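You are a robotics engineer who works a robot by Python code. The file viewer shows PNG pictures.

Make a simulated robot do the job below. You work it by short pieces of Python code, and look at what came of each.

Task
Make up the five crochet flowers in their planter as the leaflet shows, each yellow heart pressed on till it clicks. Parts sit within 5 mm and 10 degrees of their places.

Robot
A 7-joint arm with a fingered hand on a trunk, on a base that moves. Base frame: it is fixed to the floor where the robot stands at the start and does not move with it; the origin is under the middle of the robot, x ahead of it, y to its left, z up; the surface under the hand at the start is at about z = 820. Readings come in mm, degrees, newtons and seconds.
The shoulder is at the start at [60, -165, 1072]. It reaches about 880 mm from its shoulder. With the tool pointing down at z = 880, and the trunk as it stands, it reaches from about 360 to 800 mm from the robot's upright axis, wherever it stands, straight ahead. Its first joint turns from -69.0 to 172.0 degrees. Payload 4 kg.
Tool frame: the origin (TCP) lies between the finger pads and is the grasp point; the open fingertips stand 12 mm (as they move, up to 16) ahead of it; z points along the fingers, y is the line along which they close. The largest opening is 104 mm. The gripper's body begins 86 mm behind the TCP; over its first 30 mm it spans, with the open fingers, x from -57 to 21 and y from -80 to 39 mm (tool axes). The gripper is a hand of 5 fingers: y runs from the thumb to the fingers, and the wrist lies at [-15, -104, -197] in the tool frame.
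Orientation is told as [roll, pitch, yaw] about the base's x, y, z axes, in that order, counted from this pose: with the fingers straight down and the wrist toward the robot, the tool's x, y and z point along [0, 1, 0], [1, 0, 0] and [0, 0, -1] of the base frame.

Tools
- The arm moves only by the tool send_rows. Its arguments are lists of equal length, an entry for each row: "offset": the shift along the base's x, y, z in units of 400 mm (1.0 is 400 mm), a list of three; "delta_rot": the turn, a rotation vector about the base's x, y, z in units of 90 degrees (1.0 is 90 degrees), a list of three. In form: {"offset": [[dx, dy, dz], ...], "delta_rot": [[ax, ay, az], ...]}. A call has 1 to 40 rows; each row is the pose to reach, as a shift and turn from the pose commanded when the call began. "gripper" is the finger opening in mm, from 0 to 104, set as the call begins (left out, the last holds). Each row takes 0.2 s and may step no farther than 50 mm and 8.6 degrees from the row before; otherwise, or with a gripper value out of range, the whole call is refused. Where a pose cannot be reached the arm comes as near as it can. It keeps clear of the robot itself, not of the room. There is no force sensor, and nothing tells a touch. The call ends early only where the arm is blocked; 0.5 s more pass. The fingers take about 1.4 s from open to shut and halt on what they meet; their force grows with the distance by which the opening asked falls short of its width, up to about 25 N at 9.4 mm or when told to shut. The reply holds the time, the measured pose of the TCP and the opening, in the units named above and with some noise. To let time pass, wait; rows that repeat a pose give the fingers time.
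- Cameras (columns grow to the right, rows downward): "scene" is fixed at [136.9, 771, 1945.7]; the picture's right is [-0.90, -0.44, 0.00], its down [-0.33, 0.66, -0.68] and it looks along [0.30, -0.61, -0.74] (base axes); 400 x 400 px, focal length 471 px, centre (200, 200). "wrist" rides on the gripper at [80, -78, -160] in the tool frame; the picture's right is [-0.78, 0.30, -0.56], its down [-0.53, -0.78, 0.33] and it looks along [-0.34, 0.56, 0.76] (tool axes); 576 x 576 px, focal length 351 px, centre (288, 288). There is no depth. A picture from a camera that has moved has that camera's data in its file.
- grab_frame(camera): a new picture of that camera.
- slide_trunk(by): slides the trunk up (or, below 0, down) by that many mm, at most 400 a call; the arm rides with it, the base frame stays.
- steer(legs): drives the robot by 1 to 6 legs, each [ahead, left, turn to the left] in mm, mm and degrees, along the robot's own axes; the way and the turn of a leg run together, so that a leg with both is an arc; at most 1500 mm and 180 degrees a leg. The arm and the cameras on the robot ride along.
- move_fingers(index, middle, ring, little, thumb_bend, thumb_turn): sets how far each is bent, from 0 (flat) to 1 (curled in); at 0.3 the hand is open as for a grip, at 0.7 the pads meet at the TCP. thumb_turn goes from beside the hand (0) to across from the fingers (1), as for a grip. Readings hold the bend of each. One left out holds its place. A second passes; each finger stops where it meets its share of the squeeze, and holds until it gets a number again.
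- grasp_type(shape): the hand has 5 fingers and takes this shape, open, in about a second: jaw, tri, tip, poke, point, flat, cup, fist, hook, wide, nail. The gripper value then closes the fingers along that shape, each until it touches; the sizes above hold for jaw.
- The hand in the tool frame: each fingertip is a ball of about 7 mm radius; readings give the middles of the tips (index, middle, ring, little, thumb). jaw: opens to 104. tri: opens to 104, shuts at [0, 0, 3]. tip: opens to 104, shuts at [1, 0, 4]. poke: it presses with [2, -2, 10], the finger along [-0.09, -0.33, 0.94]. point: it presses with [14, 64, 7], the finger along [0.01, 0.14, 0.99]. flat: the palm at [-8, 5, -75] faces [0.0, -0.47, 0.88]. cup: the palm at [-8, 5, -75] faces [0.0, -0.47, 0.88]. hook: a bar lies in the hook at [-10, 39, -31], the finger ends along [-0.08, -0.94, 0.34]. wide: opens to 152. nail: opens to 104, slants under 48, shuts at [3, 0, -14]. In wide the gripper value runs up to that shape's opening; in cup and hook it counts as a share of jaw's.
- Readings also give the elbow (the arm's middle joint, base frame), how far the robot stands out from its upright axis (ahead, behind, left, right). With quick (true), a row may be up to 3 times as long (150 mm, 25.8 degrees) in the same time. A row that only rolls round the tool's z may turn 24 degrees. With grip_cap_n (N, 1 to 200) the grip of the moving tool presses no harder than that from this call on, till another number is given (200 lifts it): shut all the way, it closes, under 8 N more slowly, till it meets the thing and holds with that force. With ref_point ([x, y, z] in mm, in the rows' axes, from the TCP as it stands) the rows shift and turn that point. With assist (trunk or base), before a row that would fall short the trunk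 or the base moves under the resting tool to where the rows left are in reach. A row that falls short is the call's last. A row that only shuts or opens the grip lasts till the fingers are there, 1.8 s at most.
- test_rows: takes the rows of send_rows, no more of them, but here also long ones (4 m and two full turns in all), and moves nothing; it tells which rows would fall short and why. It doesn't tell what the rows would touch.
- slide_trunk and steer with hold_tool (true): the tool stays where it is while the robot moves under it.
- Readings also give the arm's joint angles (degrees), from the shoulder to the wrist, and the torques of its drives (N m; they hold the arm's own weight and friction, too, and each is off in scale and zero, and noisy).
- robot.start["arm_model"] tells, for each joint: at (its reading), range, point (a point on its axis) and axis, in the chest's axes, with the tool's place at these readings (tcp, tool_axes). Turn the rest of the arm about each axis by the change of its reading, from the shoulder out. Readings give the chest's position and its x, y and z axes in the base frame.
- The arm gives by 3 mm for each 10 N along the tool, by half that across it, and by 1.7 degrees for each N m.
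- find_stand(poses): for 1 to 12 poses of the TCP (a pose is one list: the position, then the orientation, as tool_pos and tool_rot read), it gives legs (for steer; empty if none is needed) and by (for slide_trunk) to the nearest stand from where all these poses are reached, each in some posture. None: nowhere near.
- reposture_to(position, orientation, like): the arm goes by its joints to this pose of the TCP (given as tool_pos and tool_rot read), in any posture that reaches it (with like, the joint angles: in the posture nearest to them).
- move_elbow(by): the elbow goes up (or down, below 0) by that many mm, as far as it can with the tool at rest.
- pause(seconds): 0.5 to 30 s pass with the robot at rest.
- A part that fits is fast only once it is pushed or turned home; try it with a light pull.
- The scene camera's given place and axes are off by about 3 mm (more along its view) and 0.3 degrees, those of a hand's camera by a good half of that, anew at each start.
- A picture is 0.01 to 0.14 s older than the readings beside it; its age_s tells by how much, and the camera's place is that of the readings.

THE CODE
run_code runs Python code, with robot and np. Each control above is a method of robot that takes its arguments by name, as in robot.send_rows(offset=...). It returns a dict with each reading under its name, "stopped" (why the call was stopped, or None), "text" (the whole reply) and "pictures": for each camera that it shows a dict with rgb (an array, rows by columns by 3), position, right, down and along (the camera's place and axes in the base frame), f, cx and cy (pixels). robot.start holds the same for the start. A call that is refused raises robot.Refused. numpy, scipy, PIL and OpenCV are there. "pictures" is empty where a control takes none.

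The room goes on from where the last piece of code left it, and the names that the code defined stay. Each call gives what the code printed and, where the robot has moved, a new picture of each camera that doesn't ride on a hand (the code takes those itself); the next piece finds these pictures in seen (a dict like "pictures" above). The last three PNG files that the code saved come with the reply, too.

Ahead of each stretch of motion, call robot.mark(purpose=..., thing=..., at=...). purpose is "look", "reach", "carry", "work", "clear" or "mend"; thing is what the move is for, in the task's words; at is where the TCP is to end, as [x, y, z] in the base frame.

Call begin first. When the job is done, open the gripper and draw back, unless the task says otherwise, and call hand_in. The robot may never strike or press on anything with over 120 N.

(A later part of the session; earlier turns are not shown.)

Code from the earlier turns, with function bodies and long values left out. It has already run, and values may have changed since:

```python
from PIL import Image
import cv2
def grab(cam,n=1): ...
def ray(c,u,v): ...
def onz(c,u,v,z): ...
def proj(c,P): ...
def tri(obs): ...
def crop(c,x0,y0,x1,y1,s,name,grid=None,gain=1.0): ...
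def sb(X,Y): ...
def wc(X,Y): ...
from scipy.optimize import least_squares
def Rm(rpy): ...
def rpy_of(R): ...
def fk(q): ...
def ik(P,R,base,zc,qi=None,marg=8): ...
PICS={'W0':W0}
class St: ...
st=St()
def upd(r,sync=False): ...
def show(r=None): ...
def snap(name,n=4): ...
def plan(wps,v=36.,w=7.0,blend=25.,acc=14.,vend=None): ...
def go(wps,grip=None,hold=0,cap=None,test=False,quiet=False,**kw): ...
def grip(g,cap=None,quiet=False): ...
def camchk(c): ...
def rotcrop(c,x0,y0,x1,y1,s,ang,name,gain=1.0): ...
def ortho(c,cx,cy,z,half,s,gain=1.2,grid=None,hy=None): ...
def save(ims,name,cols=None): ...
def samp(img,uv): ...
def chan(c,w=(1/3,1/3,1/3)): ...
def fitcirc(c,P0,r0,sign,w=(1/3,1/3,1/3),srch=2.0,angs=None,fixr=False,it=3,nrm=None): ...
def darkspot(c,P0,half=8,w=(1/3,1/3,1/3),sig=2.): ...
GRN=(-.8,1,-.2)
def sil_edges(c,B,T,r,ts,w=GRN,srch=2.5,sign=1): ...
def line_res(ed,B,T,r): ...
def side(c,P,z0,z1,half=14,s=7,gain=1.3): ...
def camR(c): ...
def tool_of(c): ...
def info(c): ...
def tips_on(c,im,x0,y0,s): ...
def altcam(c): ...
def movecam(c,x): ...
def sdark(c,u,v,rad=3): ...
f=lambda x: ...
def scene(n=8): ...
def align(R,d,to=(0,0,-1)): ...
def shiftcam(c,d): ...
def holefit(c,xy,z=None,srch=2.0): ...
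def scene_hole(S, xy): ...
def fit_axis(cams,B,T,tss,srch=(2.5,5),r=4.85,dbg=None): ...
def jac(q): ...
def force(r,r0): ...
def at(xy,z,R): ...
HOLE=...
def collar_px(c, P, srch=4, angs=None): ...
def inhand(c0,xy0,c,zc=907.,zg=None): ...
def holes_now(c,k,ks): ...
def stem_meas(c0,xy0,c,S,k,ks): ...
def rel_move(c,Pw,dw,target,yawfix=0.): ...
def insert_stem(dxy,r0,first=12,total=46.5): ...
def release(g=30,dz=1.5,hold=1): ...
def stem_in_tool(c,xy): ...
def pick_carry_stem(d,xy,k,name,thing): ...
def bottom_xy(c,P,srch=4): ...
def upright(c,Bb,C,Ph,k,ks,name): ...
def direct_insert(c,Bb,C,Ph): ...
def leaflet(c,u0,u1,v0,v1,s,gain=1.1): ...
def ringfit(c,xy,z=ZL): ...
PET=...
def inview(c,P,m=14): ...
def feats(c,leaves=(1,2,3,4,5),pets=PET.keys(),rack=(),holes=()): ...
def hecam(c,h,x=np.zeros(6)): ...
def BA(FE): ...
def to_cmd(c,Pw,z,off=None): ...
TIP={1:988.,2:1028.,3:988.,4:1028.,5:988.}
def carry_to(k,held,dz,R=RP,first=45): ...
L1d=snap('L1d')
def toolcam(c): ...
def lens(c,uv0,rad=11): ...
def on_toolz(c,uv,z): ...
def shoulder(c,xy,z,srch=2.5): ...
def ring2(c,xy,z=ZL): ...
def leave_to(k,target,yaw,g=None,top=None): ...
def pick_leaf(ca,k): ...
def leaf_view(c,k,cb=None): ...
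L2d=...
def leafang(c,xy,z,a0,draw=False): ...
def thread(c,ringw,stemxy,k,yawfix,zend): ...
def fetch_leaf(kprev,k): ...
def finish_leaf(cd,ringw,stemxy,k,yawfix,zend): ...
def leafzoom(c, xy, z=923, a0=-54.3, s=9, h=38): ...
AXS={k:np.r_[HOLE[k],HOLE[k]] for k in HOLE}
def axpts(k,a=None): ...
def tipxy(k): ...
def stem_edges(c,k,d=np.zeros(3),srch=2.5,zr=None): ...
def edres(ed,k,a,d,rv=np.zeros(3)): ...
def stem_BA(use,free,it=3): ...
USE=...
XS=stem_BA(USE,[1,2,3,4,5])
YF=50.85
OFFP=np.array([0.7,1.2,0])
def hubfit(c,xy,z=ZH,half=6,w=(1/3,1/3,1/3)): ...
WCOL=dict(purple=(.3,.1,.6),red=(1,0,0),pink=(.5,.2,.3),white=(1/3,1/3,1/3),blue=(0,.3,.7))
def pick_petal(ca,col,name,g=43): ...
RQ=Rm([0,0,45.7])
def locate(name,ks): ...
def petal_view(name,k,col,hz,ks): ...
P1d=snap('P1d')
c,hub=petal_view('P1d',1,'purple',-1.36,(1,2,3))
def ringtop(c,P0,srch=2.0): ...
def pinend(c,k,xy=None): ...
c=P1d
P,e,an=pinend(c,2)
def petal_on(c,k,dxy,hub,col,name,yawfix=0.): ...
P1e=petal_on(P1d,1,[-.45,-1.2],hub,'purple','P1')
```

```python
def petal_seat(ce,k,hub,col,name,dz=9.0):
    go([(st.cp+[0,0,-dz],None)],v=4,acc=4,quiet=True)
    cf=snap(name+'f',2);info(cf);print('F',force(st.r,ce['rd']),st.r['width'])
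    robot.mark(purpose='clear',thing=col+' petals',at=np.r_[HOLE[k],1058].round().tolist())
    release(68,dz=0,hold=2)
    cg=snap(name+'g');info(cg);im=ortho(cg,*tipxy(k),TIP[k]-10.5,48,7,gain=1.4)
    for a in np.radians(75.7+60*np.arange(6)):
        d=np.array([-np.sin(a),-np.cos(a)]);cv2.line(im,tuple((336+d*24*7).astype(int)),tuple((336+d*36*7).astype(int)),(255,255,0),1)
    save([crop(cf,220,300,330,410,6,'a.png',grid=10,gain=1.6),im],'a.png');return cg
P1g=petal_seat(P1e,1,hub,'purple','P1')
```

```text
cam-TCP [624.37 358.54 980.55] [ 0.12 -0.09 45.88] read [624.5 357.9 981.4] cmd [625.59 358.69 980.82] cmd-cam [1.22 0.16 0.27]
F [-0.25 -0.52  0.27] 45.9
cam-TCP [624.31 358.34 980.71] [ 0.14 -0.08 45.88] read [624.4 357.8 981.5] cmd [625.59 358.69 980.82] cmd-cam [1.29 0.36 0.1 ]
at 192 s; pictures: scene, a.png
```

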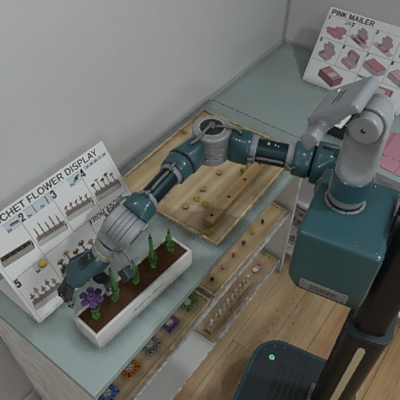

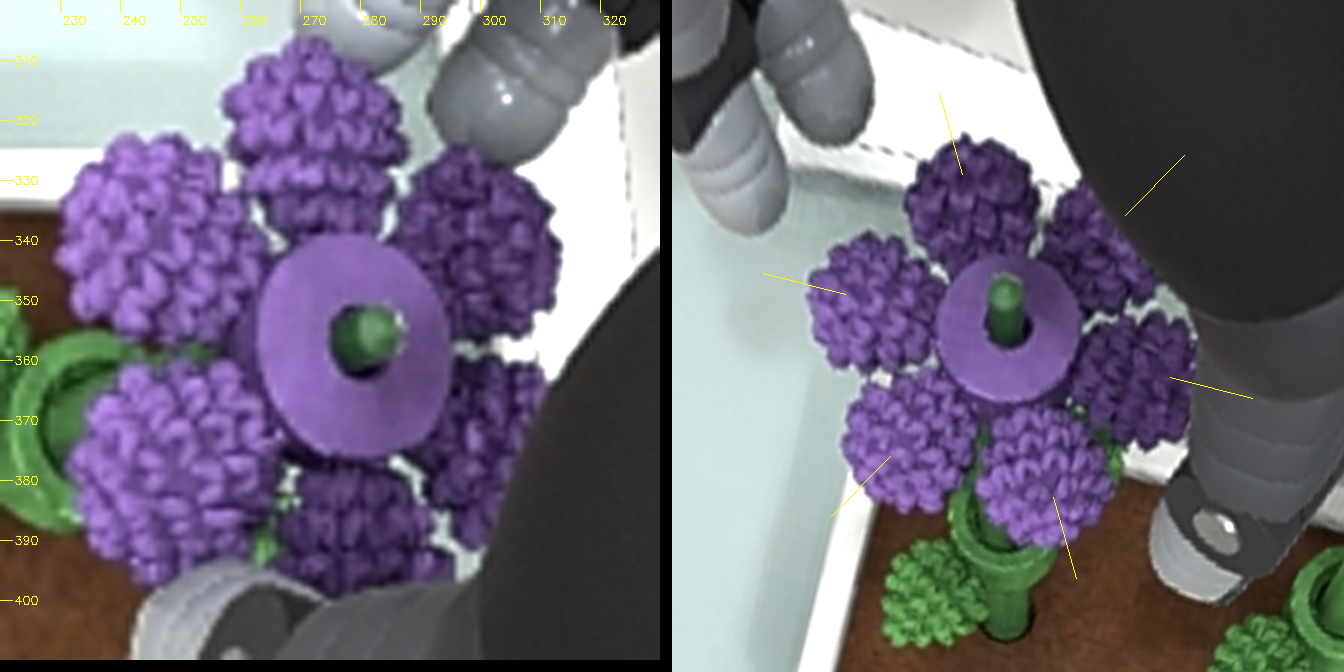

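```python
def anchors(c,ks):
    for k in ks:
        if inview(c,np.r_[HOLE[k],929],20):
            P,e=ringtop(c,np.r_[HOLE[k],929.]);print('  ring',k,P[:2]-HOLE[k],round(e,2),end='')
        if inview(c,np.r_[HOLE[k],TIP[k]],10):
            P,e,an=pinend(c,k);print('  pin',k,P[:2]-tipxy(k),round(e,2),round(an),end='')
        print()
def fetch_petal(kprev,k,col,ks,yp=YF,yq=45.7):
    name='P%d'%k;Rp=Rm([0,0,yp])
    robot.mark(purpose='reach',thing=col+' petals',at=np.r_[PET[col],846].round().tolist())
    leave_to(kprev,np.r_[PET[col],866]-Rp@OFFP+[.5,-1,0],yp,top=1062 if kprev<5 else 1020)
    ca=snap(name+'a');info(ca);x=hubfit(ca,PET[col],w=WCOL[col]);print(x)
    if x[2]>.2 or not 2.6<x[1]<3.5 or np.linalg.norm(x[0][:2]-PET[col])>5.5:
        crop(ca,0,0,576,576,2,'b.png',grid=50,gain=1.2);return None,None
    cb,cc=pick_petal(ca,col,name)
    if cc is None or not 43.5<st.r['width']<53:
        crop(cc or cb,200,290,350,420,7,'a.png',grid=10,gain=1.6);return None,None
    p,R=tool_of(cc);hub=R.T@(hubfit(cc,PET[col],w=WCOL[col])[0]-p)
    robot.mark(purpose='carry',thing=col+' petals',at=np.r_[HOLE[k],TIP[k]-9].round().tolist())
    carry_to(k,hub+[0,0,9.6],9,R=Rm([0,0,yq]))
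    cd=snap(name+'d');info(cd)
    c,hub=petal_view(name+'d',k,col,hub[2],ks);anchors(c,ks);return c,hub
OFFP=np.array([1.0,-0.8,0])
c,hub=fetch_petal(1,3,'red',(1,2,3,4))
```

```text
t 197.2 pos [692.6, -310.7, 862.7] rot [-0.1, -0.1, 50.5] w 69.3 stopped None 
  q [72.0, 65.2, -85.0, 69.3, 119.4, -53.7, -60.7] elbow [324.8, -404.2, 1138.5] chest [111.2, 60.8, 1186.8] 
  tips [[8.3, 41.9, 4.6], [-9.1, 40.8, 3.9], [-25.3, -7.9, -55.7], [-35.8, -8.6, -61.7], [-0.4, -41.3, 3.0]] 
  tq [14.49, 3.66, 6.9, 0.76, 0.43, 0.41, 0.05]
cam-TCP [ 693.24 -311.49  864.37] [-0.13 -0.13 50.5 ] read [ 692.6 -310.7  862.7] cmd [ 693.18 -311.21  866.  ] cmd-cam [-0.06  0.28  1.63]
(array([ 689.84, -311.81,  847.2 ]), np.float64(3.1234051036030577), np.float64(0.09819234342056418))
cam-TCP [ 690.66 -310.23  845.48] [-0.03 -0.1  50.56] read [ 689.3 -310.5  845.9] cmd [ 691.06 -311.55  847.21] cmd-cam [ 0.4  -1.32  1.73]
hub in tool [ 0.61 -1.61 -1.72] 3.12 0.05
cam-TCP [ 689.93 -310.74  845.3 ] [-0.07 -0.15 50.56] read [ 688.9 -311.   846.1] cmd [ 690.89 -312.25  847.46] cmd-cam [ 0.96 -1.5   2.16]
width 46.0 [[9.1, 27.5, 4.0], [-8.8, 27.6, 3.9], [-25.4, -6.3, -63.8], [-36.0, -6.4, -70.4], [0.0, -33.2, 3.7]]
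hub in tool [ 1.71 -3.42 -1.91] 3.13 0.09
t 204.6 pos [591.3, 232.0, 1005.0] rot [-0.2, 0.0, 45.6] w 45.1 stopped None 
  q [93.9, 15.5, -91.5, 104.7, 65.6, -62.9, 50.5] elbow [501.0, -172.2, 1209.8] chest [112.1, 63.6, 1187.3] 
  tips [[9.1, 27.5, 4.0], [-8.8, 27.6, 3.9], [-24.9, -4.7, -65.4], [-37.1, -6.4, -69.7], [0.0, -33.2, 3.7]] 
  tq [17.19, 0.09, 7.48, -0.66, -0.63, 0.4, 0.05]
cam-TCP [ 592.31  232.   1005.52] [-0.11  0.03 45.71] read [ 591.3  232.  1005. ] cmd [ 594.31  232.26 1004.69] cmd-cam [ 2.    0.26 -0.82]
locate [0.87 0.24] sd [0.33 0.27] {1: (8, 0.07), 2: (29, 0.0), 4: (24, -0.04)}
hub in tool [ 1.67 -2.78 -1.91] 2.84 0.21 world [ 590.04  231.41 1007.42] tip [590.5  230.93] offset [ 0.46 -0.48]
  ring 1 [ 1.26 -0.95] 0.16  pin 1 [1.46 1.3 ] 0.12 46
  ring 2 [1.62 0.09] 0.1  pin 2 [1.05 0.64] 0.23 45
  ring 3 [-0.21 -0.47] 0.07  pin 3 [-0.08  0.13] 0.08 31
  ring 4 [ 0.7  -0.61] 0.09  pin 4 [ 0.21 -0.26] 0.09 39
at 205 s; pictures: scene, a.png, b.png
```

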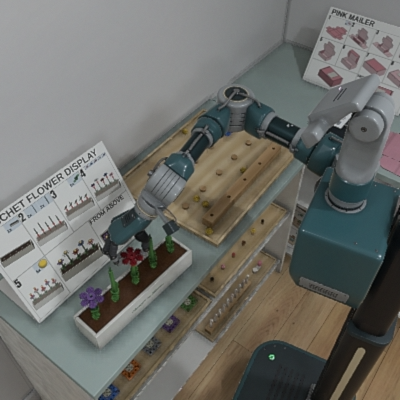

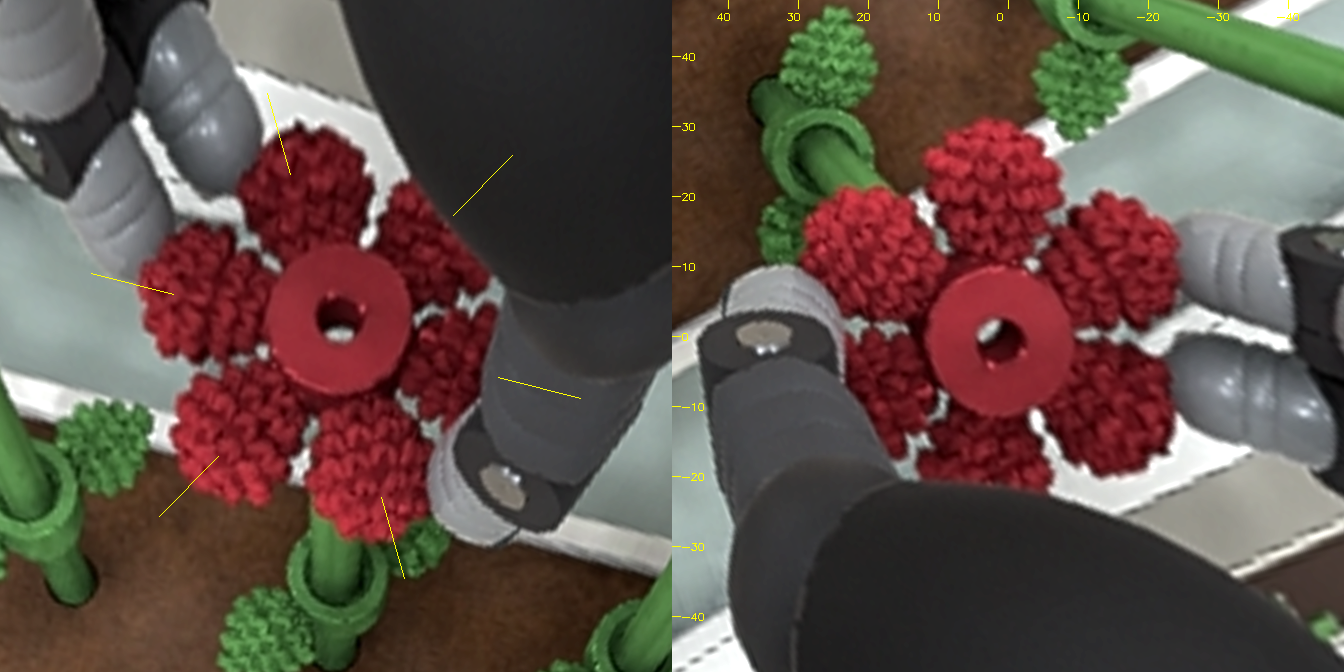

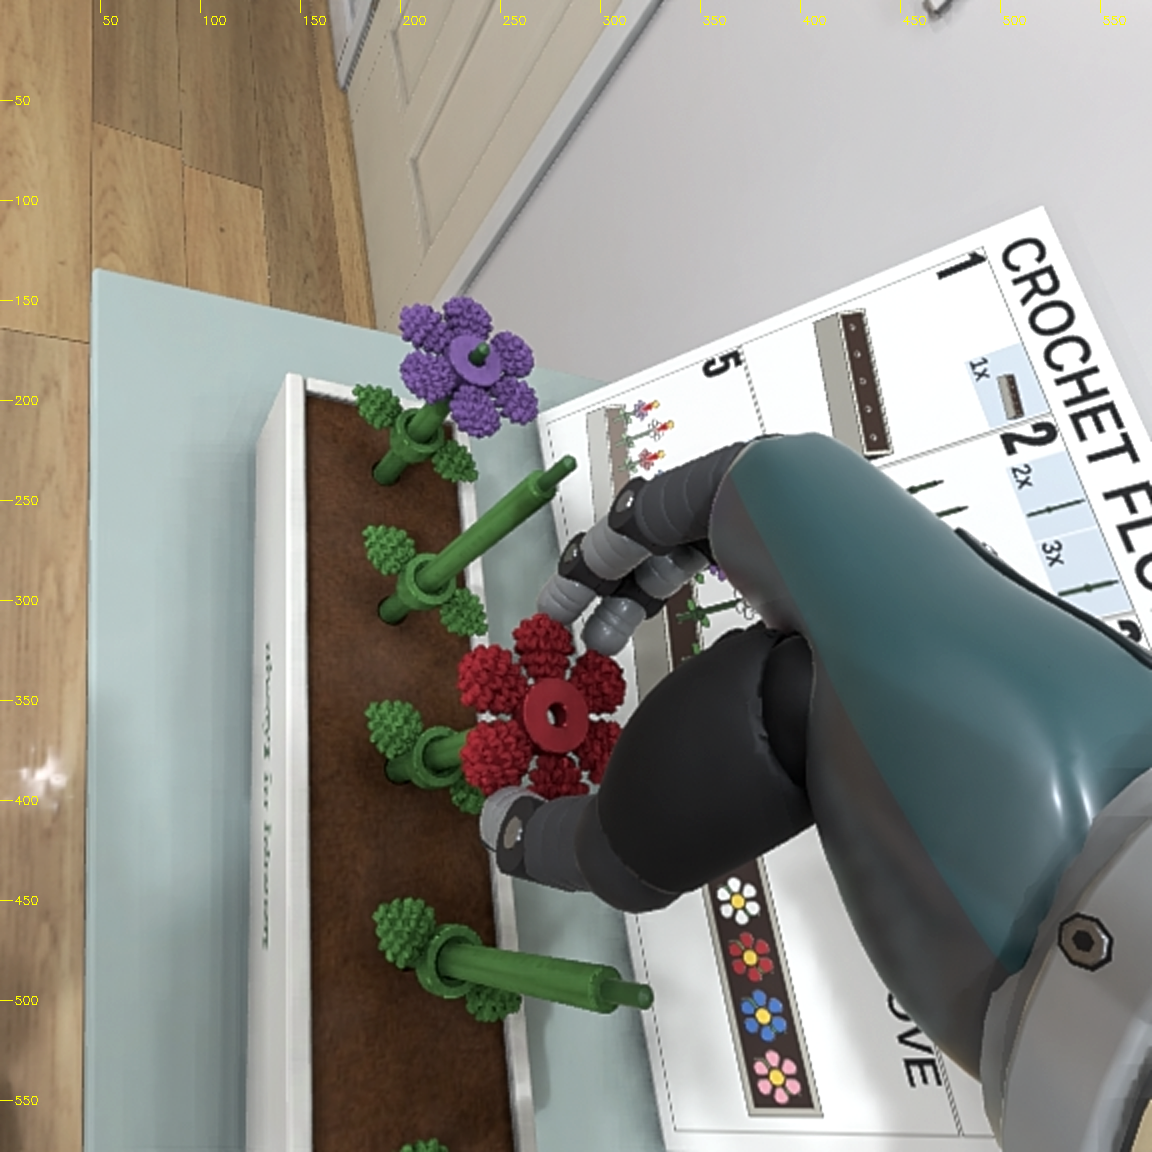

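```python
def petal_all(c,k,dxy,hub,col,yawfix):
    name='P%d'%k;ce=petal_on(c,k,dxy,hub,col,name,yawfix)
    tc=toolcam(ce);uv=proj(tc,hub*[1,-1,-1]+[1.5,1.5,0]);px=ce['rgb'][int(uv[1])-1:int(uv[1])+2,int(uv[0])-1:int(uv[0])+2].reshape(-1,3).mean(0);print('in the hole',px)
    a=PICS[name+'d']['rgb'][315:395,240:310].astype(np.float32);b=ce['rgb'][315:395,240:310].astype(np.float32)
    sh=cv2.phaseCorrelate(cv2.cvtColor(a,cv2.COLOR_RGB2GRAY),cv2.cvtColor(b,cv2.COLOR_RGB2GRAY))[0];print('shift px',sh)
    if force(st.r,c['rd'])[2]>2 or np.hypot(*sh)>1.8:
        save([crop(x,220,300,330,410,6,'a.png',grid=10,gain=1.6) for x in (PICS[name+'d'],ce)],'a.png');return None
    return petal_seat(ce,k,hub,col,name,dz=10.5)
P3g=petal_all(c,3,[1.0,-.3],np.array([1.8,-3.35,-1.9]),'red',2)
```

```text
F [ 0.87  0.11 -0.28] hub [ 1.44 -3.55 -1.9 ] 3.12 45.1
cam-TCP [593.68 232.13 987.72] [ 0.09  0.02 47.56] read [593.8 231.8 988.4] cmd [595.27 232.09 987.88] cmd-cam [ 1.59 -0.05  0.15]
in the hole [40.33 30.89 21.33]
shift px (0.07645220369681027, 0.4720152718975612)
cam-TCP [594.28 232.17 977.12] [ 0.08 -0.02 47.5 ] read [593.6 233.  978.3] cmd [595.27 232.09 977.38] cmd-cam [ 0.99 -0.08  0.25]
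F [0.45 0.43 1.46] 45.2
cam-TCP [593.62 231.56 976.06] [ 0.11 -0.01 47.53] read [593.8 232.4 977.4] cmd [595.27 232.09 977.38] cmd-cam [1.65 0.52 1.32]
at 209 s; pictures: scene, a.png
```

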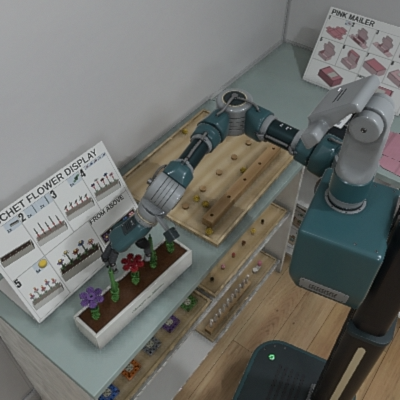

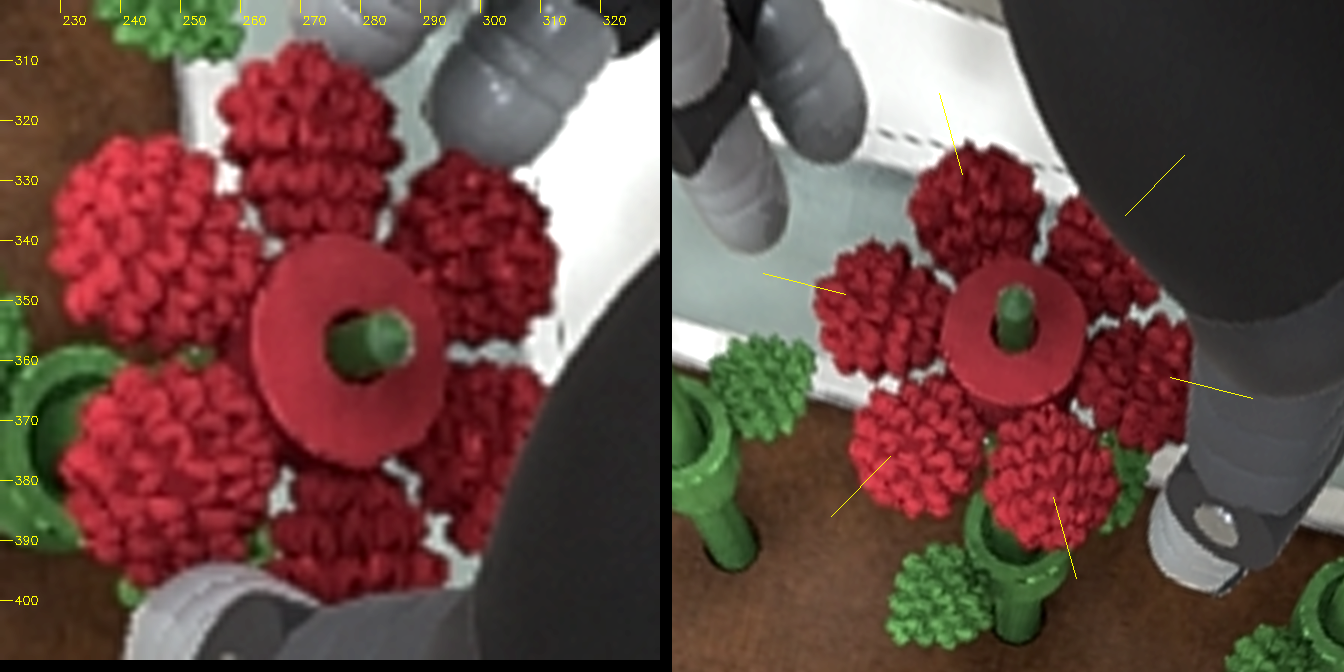

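```python
def hub_outer(c,hub,col):
    tc=toolcam(c);P,r,e=fitcirc(tc,hub*[1,-1,-1],10.4,-1,w=WCOL[col],srch=1.5,fixr=True);return P*[1,-1,-1],e
c,hub=fetch_petal(3,5,'pink',(2,3,4,5))
if c is not None:
    ho,e=hub_outer(c,hub,'pink');p,R=tool_of(c);print('outer',ho,e,'offset',tipxy(5)-(p+R@ho)[:2])
```

```text
t 213.1 pos [721.7, -121.5, 864.4] rot [-0.1, -0.1, 50.9] w 68.3 stopped None 
  q [75.2, 52.1, -88.8, 83.0, 98.2, -44.1, -27.5] elbow [385.6, -355.8, 1130.6] chest [111.9, 60.6, 1187.5] 
  tips [[9.4, 40.6, 3.9], [-8.9, 40.7, 4.5], [-24.5, -6.7, -55.2], [-36.4, -8.7, -62.4], [-0.5, -42.1, 3.0]] 
  tq [16.69, 1.72, 7.67, 0.88, 0.29, 0.59, -0.01]
cam-TCP [ 721.72 -121.14  863.91] [-0.15 -0.07 50.77] read [ 721.7 -121.5  864.4] cmd [ 723.38 -123.51  866.  ] cmd-cam [ 1.66 -2.37  2.09]
(array([ 719.09, -123.21,  847.2 ]), np.float64(3.095645952372887), np.float64(0.058328321916597245))
cam-TCP [ 721.08 -124.14  846.35] [-0.09  0.05 50.84] read [ 720.3 -125.2  845.9] cmd [ 722.04 -125.59  847.44] cmd-cam [ 0.96 -1.45  1.1 ]
hub in tool [ 1.94 -0.33 -0.86] 3.16 0.09
cam-TCP [ 720.59 -125.57  845.71] [-0.15 -0.01 50.87] read [ 720.4 -124.4  845.8] cmd [ 721.69 -124.82  847.28] cmd-cam [1.1  0.74 1.57]
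width 46.4 [[8.5, 29.8, 3.7], [-8.7, 28.7, 4.0], [-25.9, -5.7, -64.1], [-35.7, -6.2, -70.4], [0.4, -31.8, 2.9]]
hub in tool [ 1.33 -1.99 -1.5 ] 3.1 0.09
t 218.9 pos [558.6, 103.3, 1005.4] rot [0.0, -0.1, 46.0] w 46.1 stopped None 
  q [93.4, 38.9, -90.1, 123.9, 67.8, -62.3, 45.3] elbow [443.6, -294.7, 1201.9] chest [112.0, 62.5, 1183.2] 
  tips [[8.5, 29.8, 3.7], [-8.7, 28.7, 4.0], [-24.9, -5.0, -65.1], [-37.0, -5.5, -70.4], [0.4, -31.8, 2.9]] 
  tq [14.2, -0.23, 7.13, -0.72, -0.49, 0.6, -0.05]
cam-TCP [ 558.27  102.47 1004.82] [ 0.06 -0.07 45.94] read [ 558.6  103.3 1005.4] cmd [ 560.44  103.5  1005.1 ] cmd-cam [2.17 1.02 0.29]
locate [0.33 0.13] sd [0.46 0.24] {2: (31, 0.03), 3: (9, -0.05), 4: (39, 0.03)}
hub in tool [ 1.4  -1.86 -1.5 ] 3.13 0.08 world [ 556.31  102.24 1006.31] tip [557.99 102.89] offset [1.68 0.65]
  ring 2 [ 0.64 -0.71] 0.22  pin 2 [1.34 0.8 ] 0.2 61
  ring 3 [-1.76 -1.56] 0.15  pin 3 [-0.02 -0.44] 0.09 47
  ring 4 [-0.99 -0.68] 0.09  pin 4 [-0.84 -0.76] 0.15 46
  ring 5 [-1.23 -0.51] 0.08  pin 5 [-1.42  0.18] 0.3 32
outer [ 1.43 -1.88 -1.5 ] 0.07977705421754219 offset [1.72 0.64]
at 219 s; pictures: scene, a.png, b.png
```

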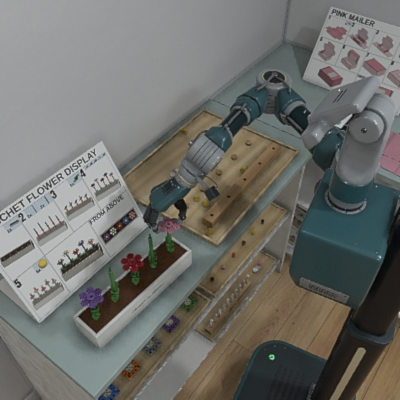

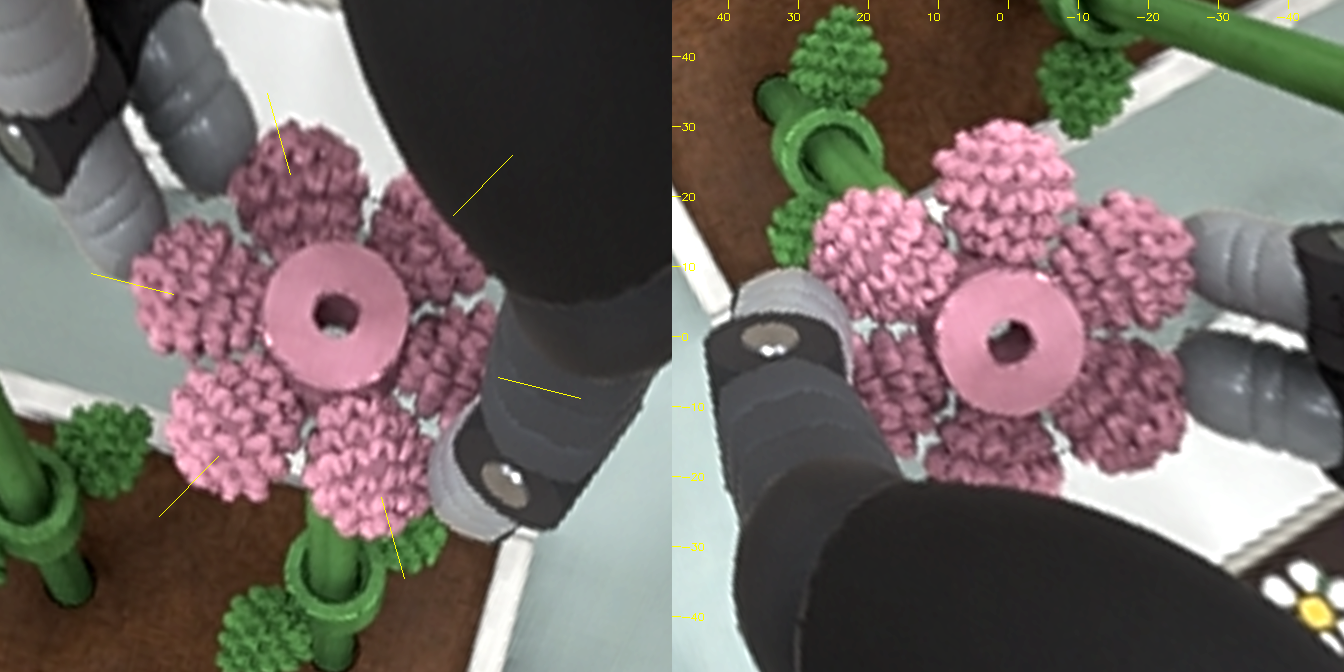

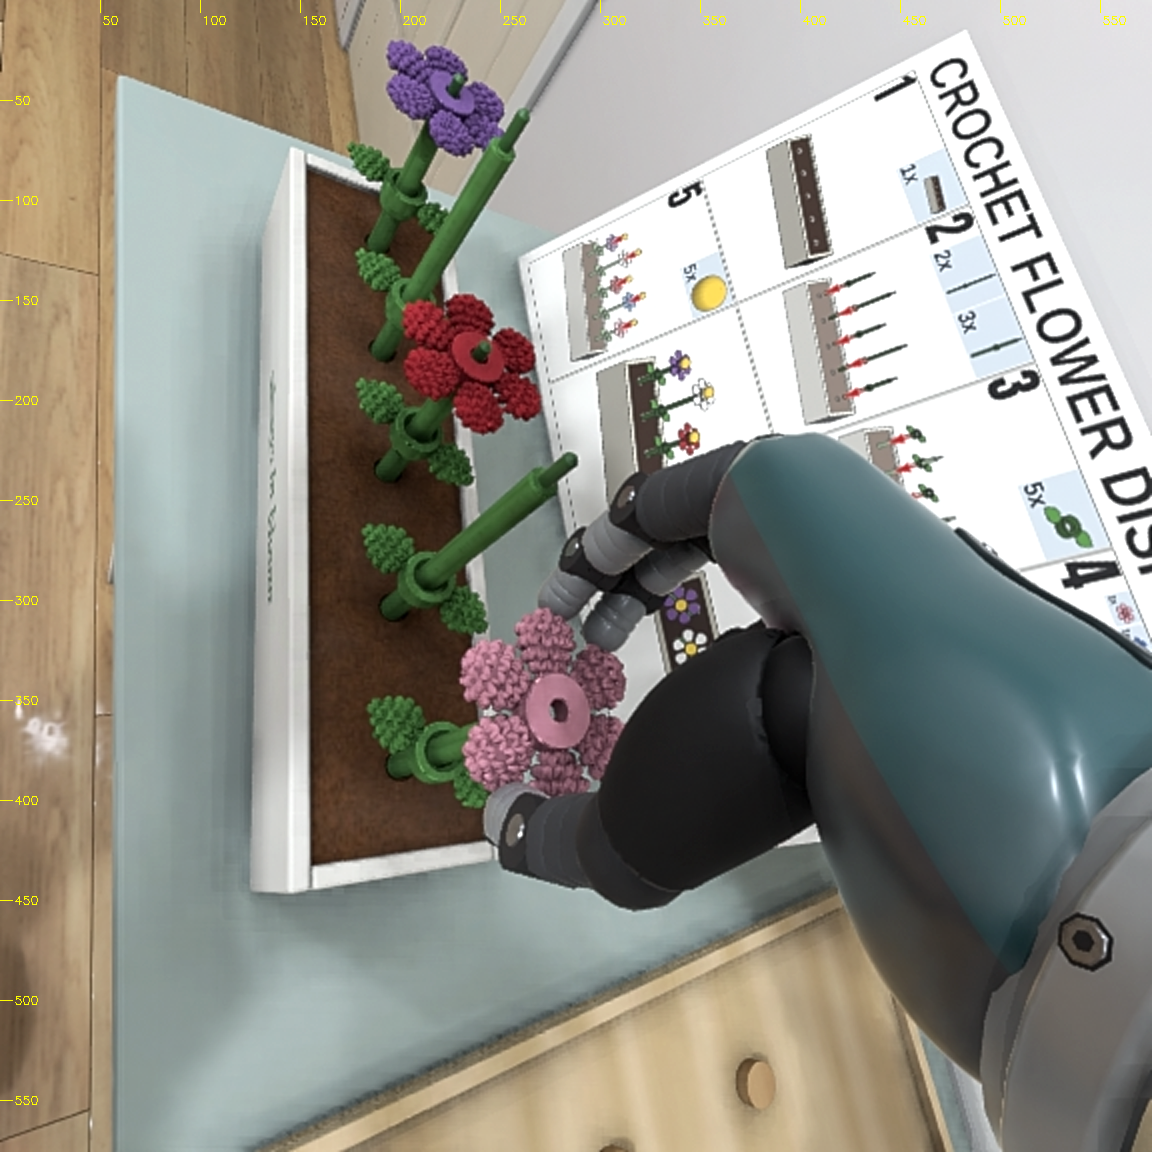

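```python
USE={'L2d':(1,3),'L2g':(1,2,3),'L3d':(1,2,4),'L3g':(1,2,3,4),'L4d':(1,2,3,5),'L4g':(1,2,3,5),'L4h':(1,2,3,5),'L4i':(2,3,5),'L4m':(2,3,4),'L5d':(1,2,3,4,5),'L5g':(2,3,4,5),'P1d':(2,),'P3d':(1,2,4),'P3g':(1,2,4),'P5d':(2,3,4)}
XS=stem_BA(USE,[1,2,3,4,5])
c=locate('P5d',(2,3,4,5));p,R=tool_of(c);d=tipxy(5)-(p+R@ho)[:2];print(d)
for n in('L4d','L4g','L4h','L4i'):
    cc=shiftcam(PICS[n],np.r_[XS[n][:2],0])
    if inview(cc,np.r_[HOLE[5],988]): print(n,pinend(cc,5)[0][:2]-tipxy(5))
```

```text
stem 1 soil [ 0.14 -0.64] tip [ 0.18 -0.59] sd [0.44 0.45]
stem 2 soil [0.03 0.01] tip [-0.15  0.02] sd [0.29 0.27]
stem 3 soil [ 0.17 -0.09] tip [-0.44 -0.14] sd [0.24 0.23]
stem 4 soil [0.09 0.34] tip [-0.05  0.2 ] sd [0.3  0.24]
stem 5 soil [-0.25 -0.13] tip [-0.64 -0.33] sd [0.4 0.4]
L2d [-1.36 -0.18  0.01  0.02 -0.  ] sd [0.49 0.46] {1: 16, 3: 21}
L2g [-0.56 -0.35 -0.02  0.   -0.01] sd [0.41 0.39] {1: 16, 2: 22, 3: 22}
L3d [ 0.13  0.18 -0.01 -0.01 -0.  ] sd [0.39 0.33] {1: 19, 2: 36, 4: 42}
L3g [ 0.98 -0.62 -0.01 -0.01  0.04] sd [0.34 0.3 ] {1: 21, 2: 38, 3: 12, 4: 36}
L4d [ 0.02 -0.31 -0.01  0.    0.01] sd [0.41 0.37] {1: 13, 2: 35, 3: 13, 5: 21}
L4g [-0.34  0.2  -0.    0.01  0.07] sd [0.36 0.32] {1: 20, 2: 40, 3: 18, 5: 20}
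L4h [-0.81  0.59  0.01 -0.01 -0.01] sd [0.36 0.3 ] {1: 21, 2: 40, 3: 12, 5: 22}
L4i [-1.2   1.5   0.02  0.01  0.01] sd [0.37 0.33] {2: 39, 3: 7, 5: 8}
L4m [-1.62  1.24  0.03 -0.01  0.  ] sd [0.35 0.33] {2: 36, 3: 0, 4: 20}
L5d [ 0.25  0.25  0.02 -0.    0.05] sd [0.48 0.39] {1: 18, 2: 34, 3: 20, 4: 35, 5: 21}
L5g [-0.71  0.   -0.02 -0.   -0.06] sd [0.49 0.37] {2: 14, 3: 22, 4: 40, 5: 14}
P1d [-0.01 -0.04 -0.    0.   -0.  ] sd [1.08 0.82] {2: 19}
P3d [ 0.71  0.22  0.04  0.04 -0.01] sd [0.39 0.35] {1: 8, 2: 28, 4: 24}
P3g [ 1.24  1.07 -0.02 -0.01 -0.02] sd [0.35 0.33] {1: 8, 2: 22, 4: 25}
P5d [ 0.3   0.25  0.   -0.01 -0.01] sd [0.59 0.44] {2: 30, 3: 8, 4: 39}
median res 0.06897604054314506
locate [0.28 0.24] sd [0.46 0.23] {2: (30, -0.02), 3: (7, -0.05), 4: (39, 0.01)}
[1.25 0.31]
L4d [-0.6   0.69]
L4g [-0.09  0.23]
L4h [ 0.28 -0.01]
L4i [-0.13  0.89]
at 219 s; pictures: none, as the robot has not moved
```

```python
P5g=petal_all(c,5,d,ho,'pink',2)
if P5g is not None:
    Image.open('a.png').save('c.png')
    c,hub=fetch_petal(5,2,'white',(1,2,3,4))
    if c is not None:
        ho,e=hub_outer(c,hub,'white');p,R=tool_of(c);print('outer',ho,e,'offset',tipxy(2)-(p+R@ho)[:2])
```

```text
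F [ 0.43  0.55 -0.35] hub [ 1.96 -1.9  -1.5 ] 3.02 46.1
cam-TCP [559.5  104.23 989.57] [ 0.2  -0.1  47.23] read [560.1 104.8 989.5] cmd [561.67 103.89 989.39] cmd-cam [ 2.18 -0.34 -0.18]
in the hole [37.11 26.89 25.89]
shift px (-0.6880120952618967, -0.4960009993785306)
cam-TCP [560.93 104.94 977.68] [ 0.2  -0.12 47.31] read [560.1 103.9 979.8] cmd [561.67 103.89 978.89] cmd-cam [ 0.75 -1.04  1.21]
F [ 0.36 -0.39 -0.32] 45.8
cam-TCP [561.77 102.99 978.95] [ 0.08 -0.11 47.36] read [559.7 103.4 979.7] cmd [561.67 103.89 978.89] cmd-cam [-0.1   0.9  -0.06]
t 227.2 pos [706.7, -216.5, 865.2] rot [-0.1, -0.2, 50.8] w 68.4 stopped None 
  q [72.9, 60.1, -86.3, 78.4, 109.3, -47.5, -44.6] elbow [348.1, -386.9, 1137.7] chest [112.0, 61.5, 1190.6] 
  tips [[9.1, 41.3, 3.9], [-8.3, 40.4, 4.0], [-24.7, -7.3, -55.7], [-36.8, -7.8, -61.9], [0.2, -42.3, 3.0]] 
  tq [15.45, 2.92, 7.25, 1.07, 0.32, 0.45, 0.04]
cam-TCP [ 707.45 -216.44  865.04] [-0.02 -0.23 50.72] read [ 706.7 -216.5  865.2] cmd [ 708.28 -217.31  866.  ] cmd-cam [ 0.83 -0.87  0.96]
(array([ 704.38, -217.59,  847.2 ]), np.float64(3.1702760777994388), np.float64(0.07462230384161977))
cam-TCP [ 706.02 -219.13  845.27] [-0.04 -0.16 50.72] read [ 706.  -219.2  846.6] cmd [ 706.49 -218.47  846.88] cmd-cam [0.47 0.66 1.61]
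hub in tool [ 2.63 -0.85 -1.93] 3.06 0.09
cam-TCP [ 705.15 -217.28  846.21] [ 0.04 -0.19 50.74] read [ 705.5 -218.2  845.5] cmd [ 705.46 -217.68  847.23] cmd-cam [ 0.31 -0.39  1.02]
width 45.6 [[7.4, 29.2, 3.3], [-8.3, 28.5, 3.4], [-25.4, -6.9, -61.2], [-36.1, -8.3, -66.5], [-0.1, -33.3, 3.3]]
hub in tool [ 1.58 -2.56 -1.  ] 3.18 0.08
t 234.3 pos [608.5, 294.4, 1043.2] rot [0.0, -0.2, 45.7] w 45.2 stopped None 
  q [98.5, 5.0, -90.5, 91.8, 71.9, -62.9, 47.5] elbow [502.8, -107.8, 1240.8] chest [113.2, 65.2, 1187.5] 
  tips [[7.4, 29.2, 3.3], [-9.7, 28.0, 3.9], [-25.3, -4.5, -65.8], [-36.8, -4.5, -71.1], [-0.1, -33.3, 3.3]] 
  tq [16.82, 1.22, 7.53, -0.65, -0.53, 0.59, -0.02]
cam-TCP [ 609.33  293.37 1043.75] [ 0.07 -0.11 45.72] read [ 608.5  294.4 1043.2] cmd [ 609.82  295.63 1045.6 ] cmd-cam [0.49 2.26 1.85]
locate [1.06 0.73] sd [0.58 0.33] {1: (4, 0.03), 2: (10, -0.01)}
hub in tool [ 1.32 -2.59 -1.  ] 3.12 0.05 world [ 607.64  293.16 1044.74] tip [606.75 294.92] offset [-0.89  1.76]
  ring 1 [2.33 1.1 ] 0.18  pin 1 [0.75 0.4 ] 0.15 33
  ring 2 [1.13 0.36] 0.05  pin 2 [2.14 1.13] 0.28 31
  ring 3 [-0.39  0.6 ] 0.06  pin 3 [ 0.79 -0.61] 0.05 27

outer [ 1.31 -2.64 -1.  ] 0.09285309979597223 offset [-0.86  1.79]
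at 234 s; pictures: scene, c.png, a.png, b.png
```

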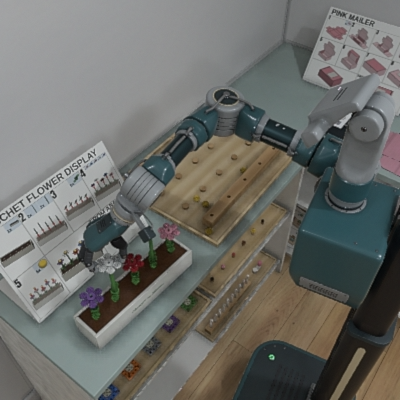

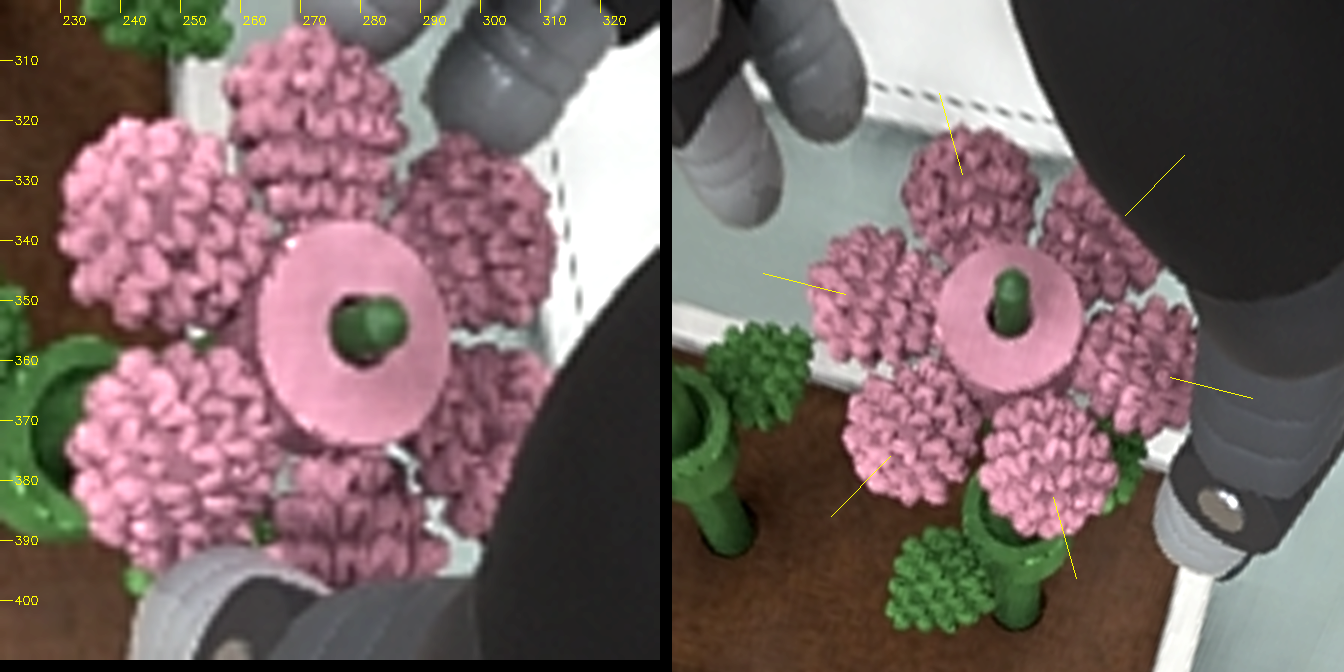

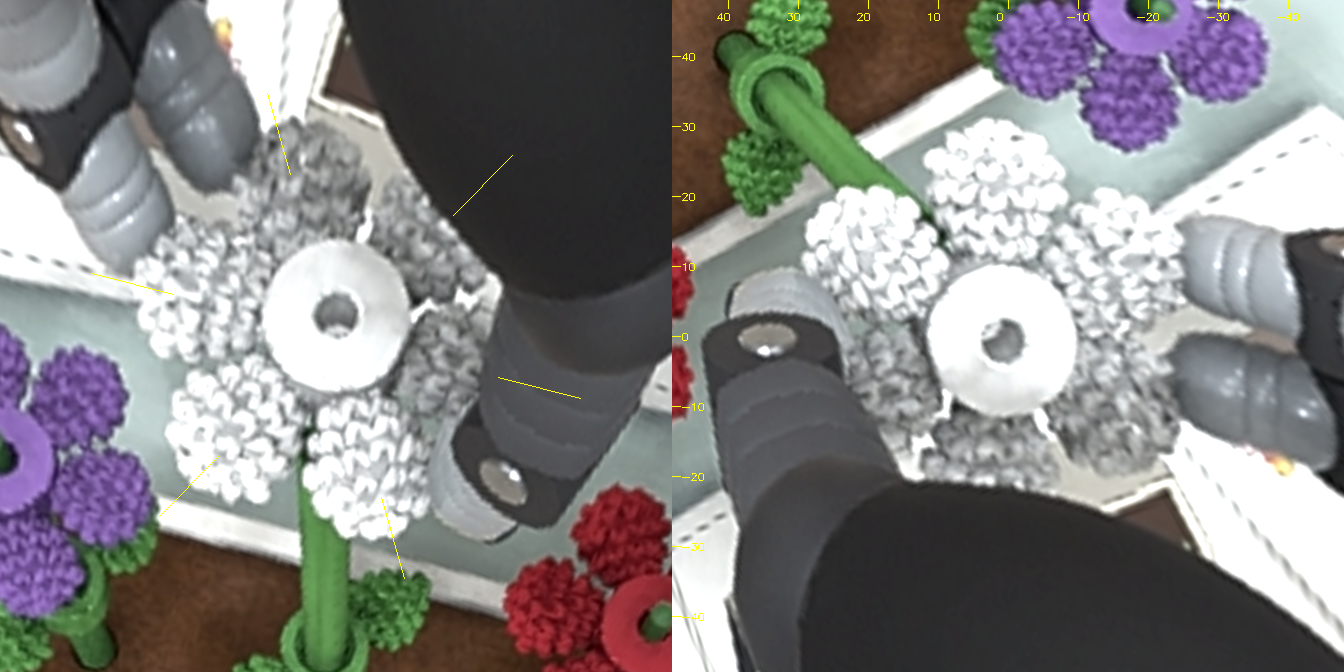

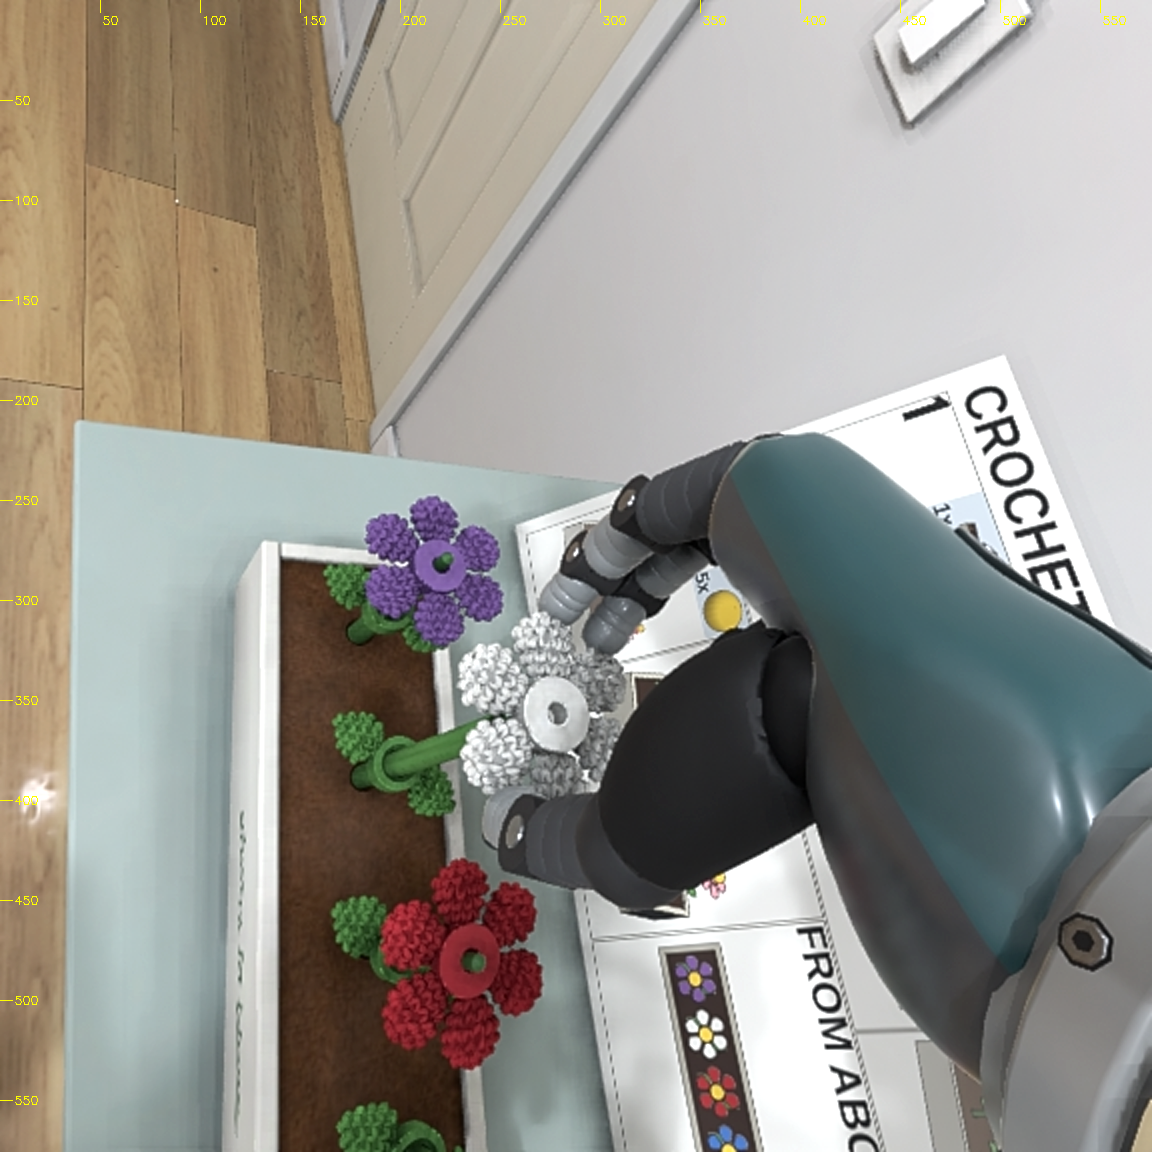

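```python
P2g=petal_all(c,2,[-.35,1.7],ho,'white',2)
Rb=Rm([0,0,-9.15])
go([(np.r_[st.cp[:2],1062],None),(np.r_[HOLE[5]+[14,10],1062],28),(np.r_[PET['blue'],920],Rb),(np.r_[PET['blue'],846],Rb),(np.r_[PET['blue'],890],Rb)],test=True)
```

```text
F [ 0.02 -0.13 -0.58] hub [ 1.24 -2.51 -1.  ] 3.08 45.2
cam-TCP [ 607.96  298.72 1028.84] [ 0.17 -0.05 47.61] read [ 606.9  298.2 1028.9] cmd [ 609.43  297.43 1031.46] cmd-cam [ 1.47 -1.29  2.62]
in the hole [35.89 46.11 37.  ]
shift px (0.07282175086293563, 0.05278404876008835)
cam-TCP [ 610.25  299.26 1018.96] [ 0.1  -0.08 47.6 ] read [ 609.2  299.7 1018.5] cmd [ 609.43  297.43 1020.96] cmd-cam [-0.82 -1.83  2.  ]
F [0.39 0.37 0.14] 45.2
cam-TCP [ 610.22  299.   1019.04] [ 0.11 -0.08 47.58] read [ 609.2  299.5 1018.6] cmd [ 609.43  297.43 1020.96] cmd-cam [-0.79 -1.57  1.92]
29 every row is in reach
fingertips at the last pose, as now bent (base frame): [[702.0, -495.0, 885.0], [699.0, -513.0, 885.0], [649.0, -521.0, 945.0], [646.0, -532.0, 951.0], [618.0, -491.0, 886.0]]
at 238 s; pictures: scene, a.png
```

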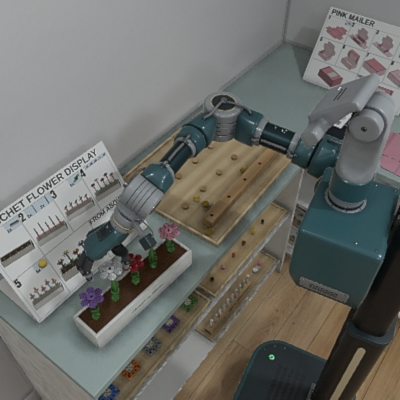

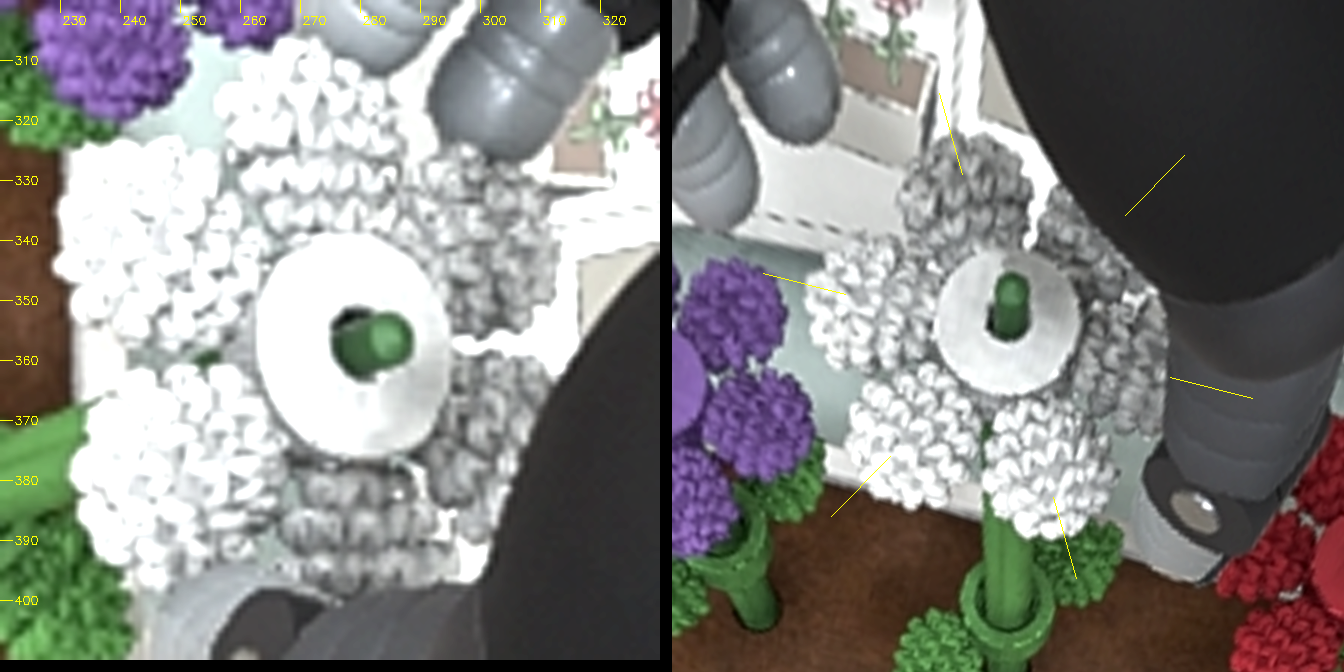

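```python
c,hub=fetch_petal(2,4,'blue',(2,3,4,5),yp=-9.15,yq=47.5)
if c is not None:
    ho,e=hub_outer(c,hub,'blue');p,R=tool_of(c);print('outer',ho,e,'offset',tipxy(4)-(p+R@ho)[:2])
crop(PICS['P4a'],0,0,576,576,2,'c.png',grid=50,gain=1.2)
```

```text
t 244.0 pos [659.3, -500.0, 864.4] rot [0.0, -0.1, -9.0] w 70.5 stopped None 
  q [78.4, 78.1, -98.2, 70.2, 93.7, -33.6, 1.0] elbow [255.5, -428.4, 1165.0] chest [111.4, 59.3, 1188.6] 
  tips [[9.5, 40.7, 4.1], [-8.7, 40.7, 4.6], [-25.4, -7.1, -56.4], [-36.3, -8.1, -61.3], [0.0, -42.3, 3.1]] 
  tq [11.21, 3.8, 6.86, -0.4, -0.07, 0.66, 0.04]
cam-TCP [ 659.64 -498.47  864.38] [ 0.12 -0.04 -9.06] read [ 659.3 -500.   864.4] cmd [ 662.23 -500.01  866.  ] cmd-cam [ 2.59 -1.54  1.62]
(array([ 660.09, -498.27,  847.2 ]), np.float64(3.0719149323790904), np.float64(0.04468076883435354))
cam-TCP [ 662.54 -500.26  846.3 ] [ 0.15 -0.09 -9.04] read [ 662.1 -500.3  844.4] cmd [ 663.31 -500.92  847.21] cmd-cam [ 0.77 -0.67  0.91]
hub in tool [ 0.56 -1.61 -0.9 ] 3.14 0.05
cam-TCP [ 661.62 -501.23  844.51] [ 0.14 -0.08 -9.15] read [ 660.8 -501.   847.6] cmd [ 662.62 -501.17  847.07] cmd-cam [1.   0.06 2.55]
width 45.0 [[8.6, 28.0, 3.7], [-8.8, 28.1, 4.8], [-25.1, -5.6, -63.1], [-35.6, -6.5, -69.9], [-0.1, -33.2, 3.7]]
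hub in tool [ 2.78 -4.23 -2.69] 3.08 0.05
t 252.3 pos [578.5, 167.1, 1044.4] rot [0.2, -0.1, 47.6] w 44.5 stopped None 
  q [101.0, 26.9, -92.1, 113.3, 74.7, -60.7, 45.5] elbow [477.1, -240.1, 1248.8] chest [111.6, 64.1, 1187.1] 
  tips [[8.2, 28.0, 3.6], [-9.3, 28.0, 3.3], [-24.3, -3.7, -65.1], [-36.5, -5.6, -69.4], [0.0, -34.3, 3.1]] 
  tq [15.39, 0.43, 7.34, -1.63, -0.43, 0.61, -0.04]
cam-TCP [ 579.26  167.62 1043.51] [ 0.24  0.03 47.57] read [ 578.5  167.1 1044.4] cmd [ 579.31  168.24 1043.91] cmd-cam [0.04 0.61 0.4 ]
locate [0.34 0.26] sd [0.38 0.31] {2: (27, -0.02), 4: (12, -0.03)}
hub in tool [ 2.84 -4.74 -2.69] 3.21 0.1 world [ 574.32  166.29 1046.22] tip [574.35 167.2 ] offset [0.02 0.91]
  ring 2 [-0.27 -0.89] 0.13  pin 2 [-0.95 -1.11] 0.23 47
  ring 3 [1.23 0.91] 0.23  pin 3 [-0.4  -0.41] 0.09 32
  ring 4 [-1.73  0.24] 0.05  pin 4 [-2.41 -0.86] 0.22 31
  ring 5 [-0.91  1.84] 0.18  pin 5 [-0.23  0.61] 0.05 26
outer [ 2.78 -4.6  -2.69] 0.09730219362943338 offset [-0.11  0.85]
at 252 s; pictures: scene, a.png, b.png, c.png
```

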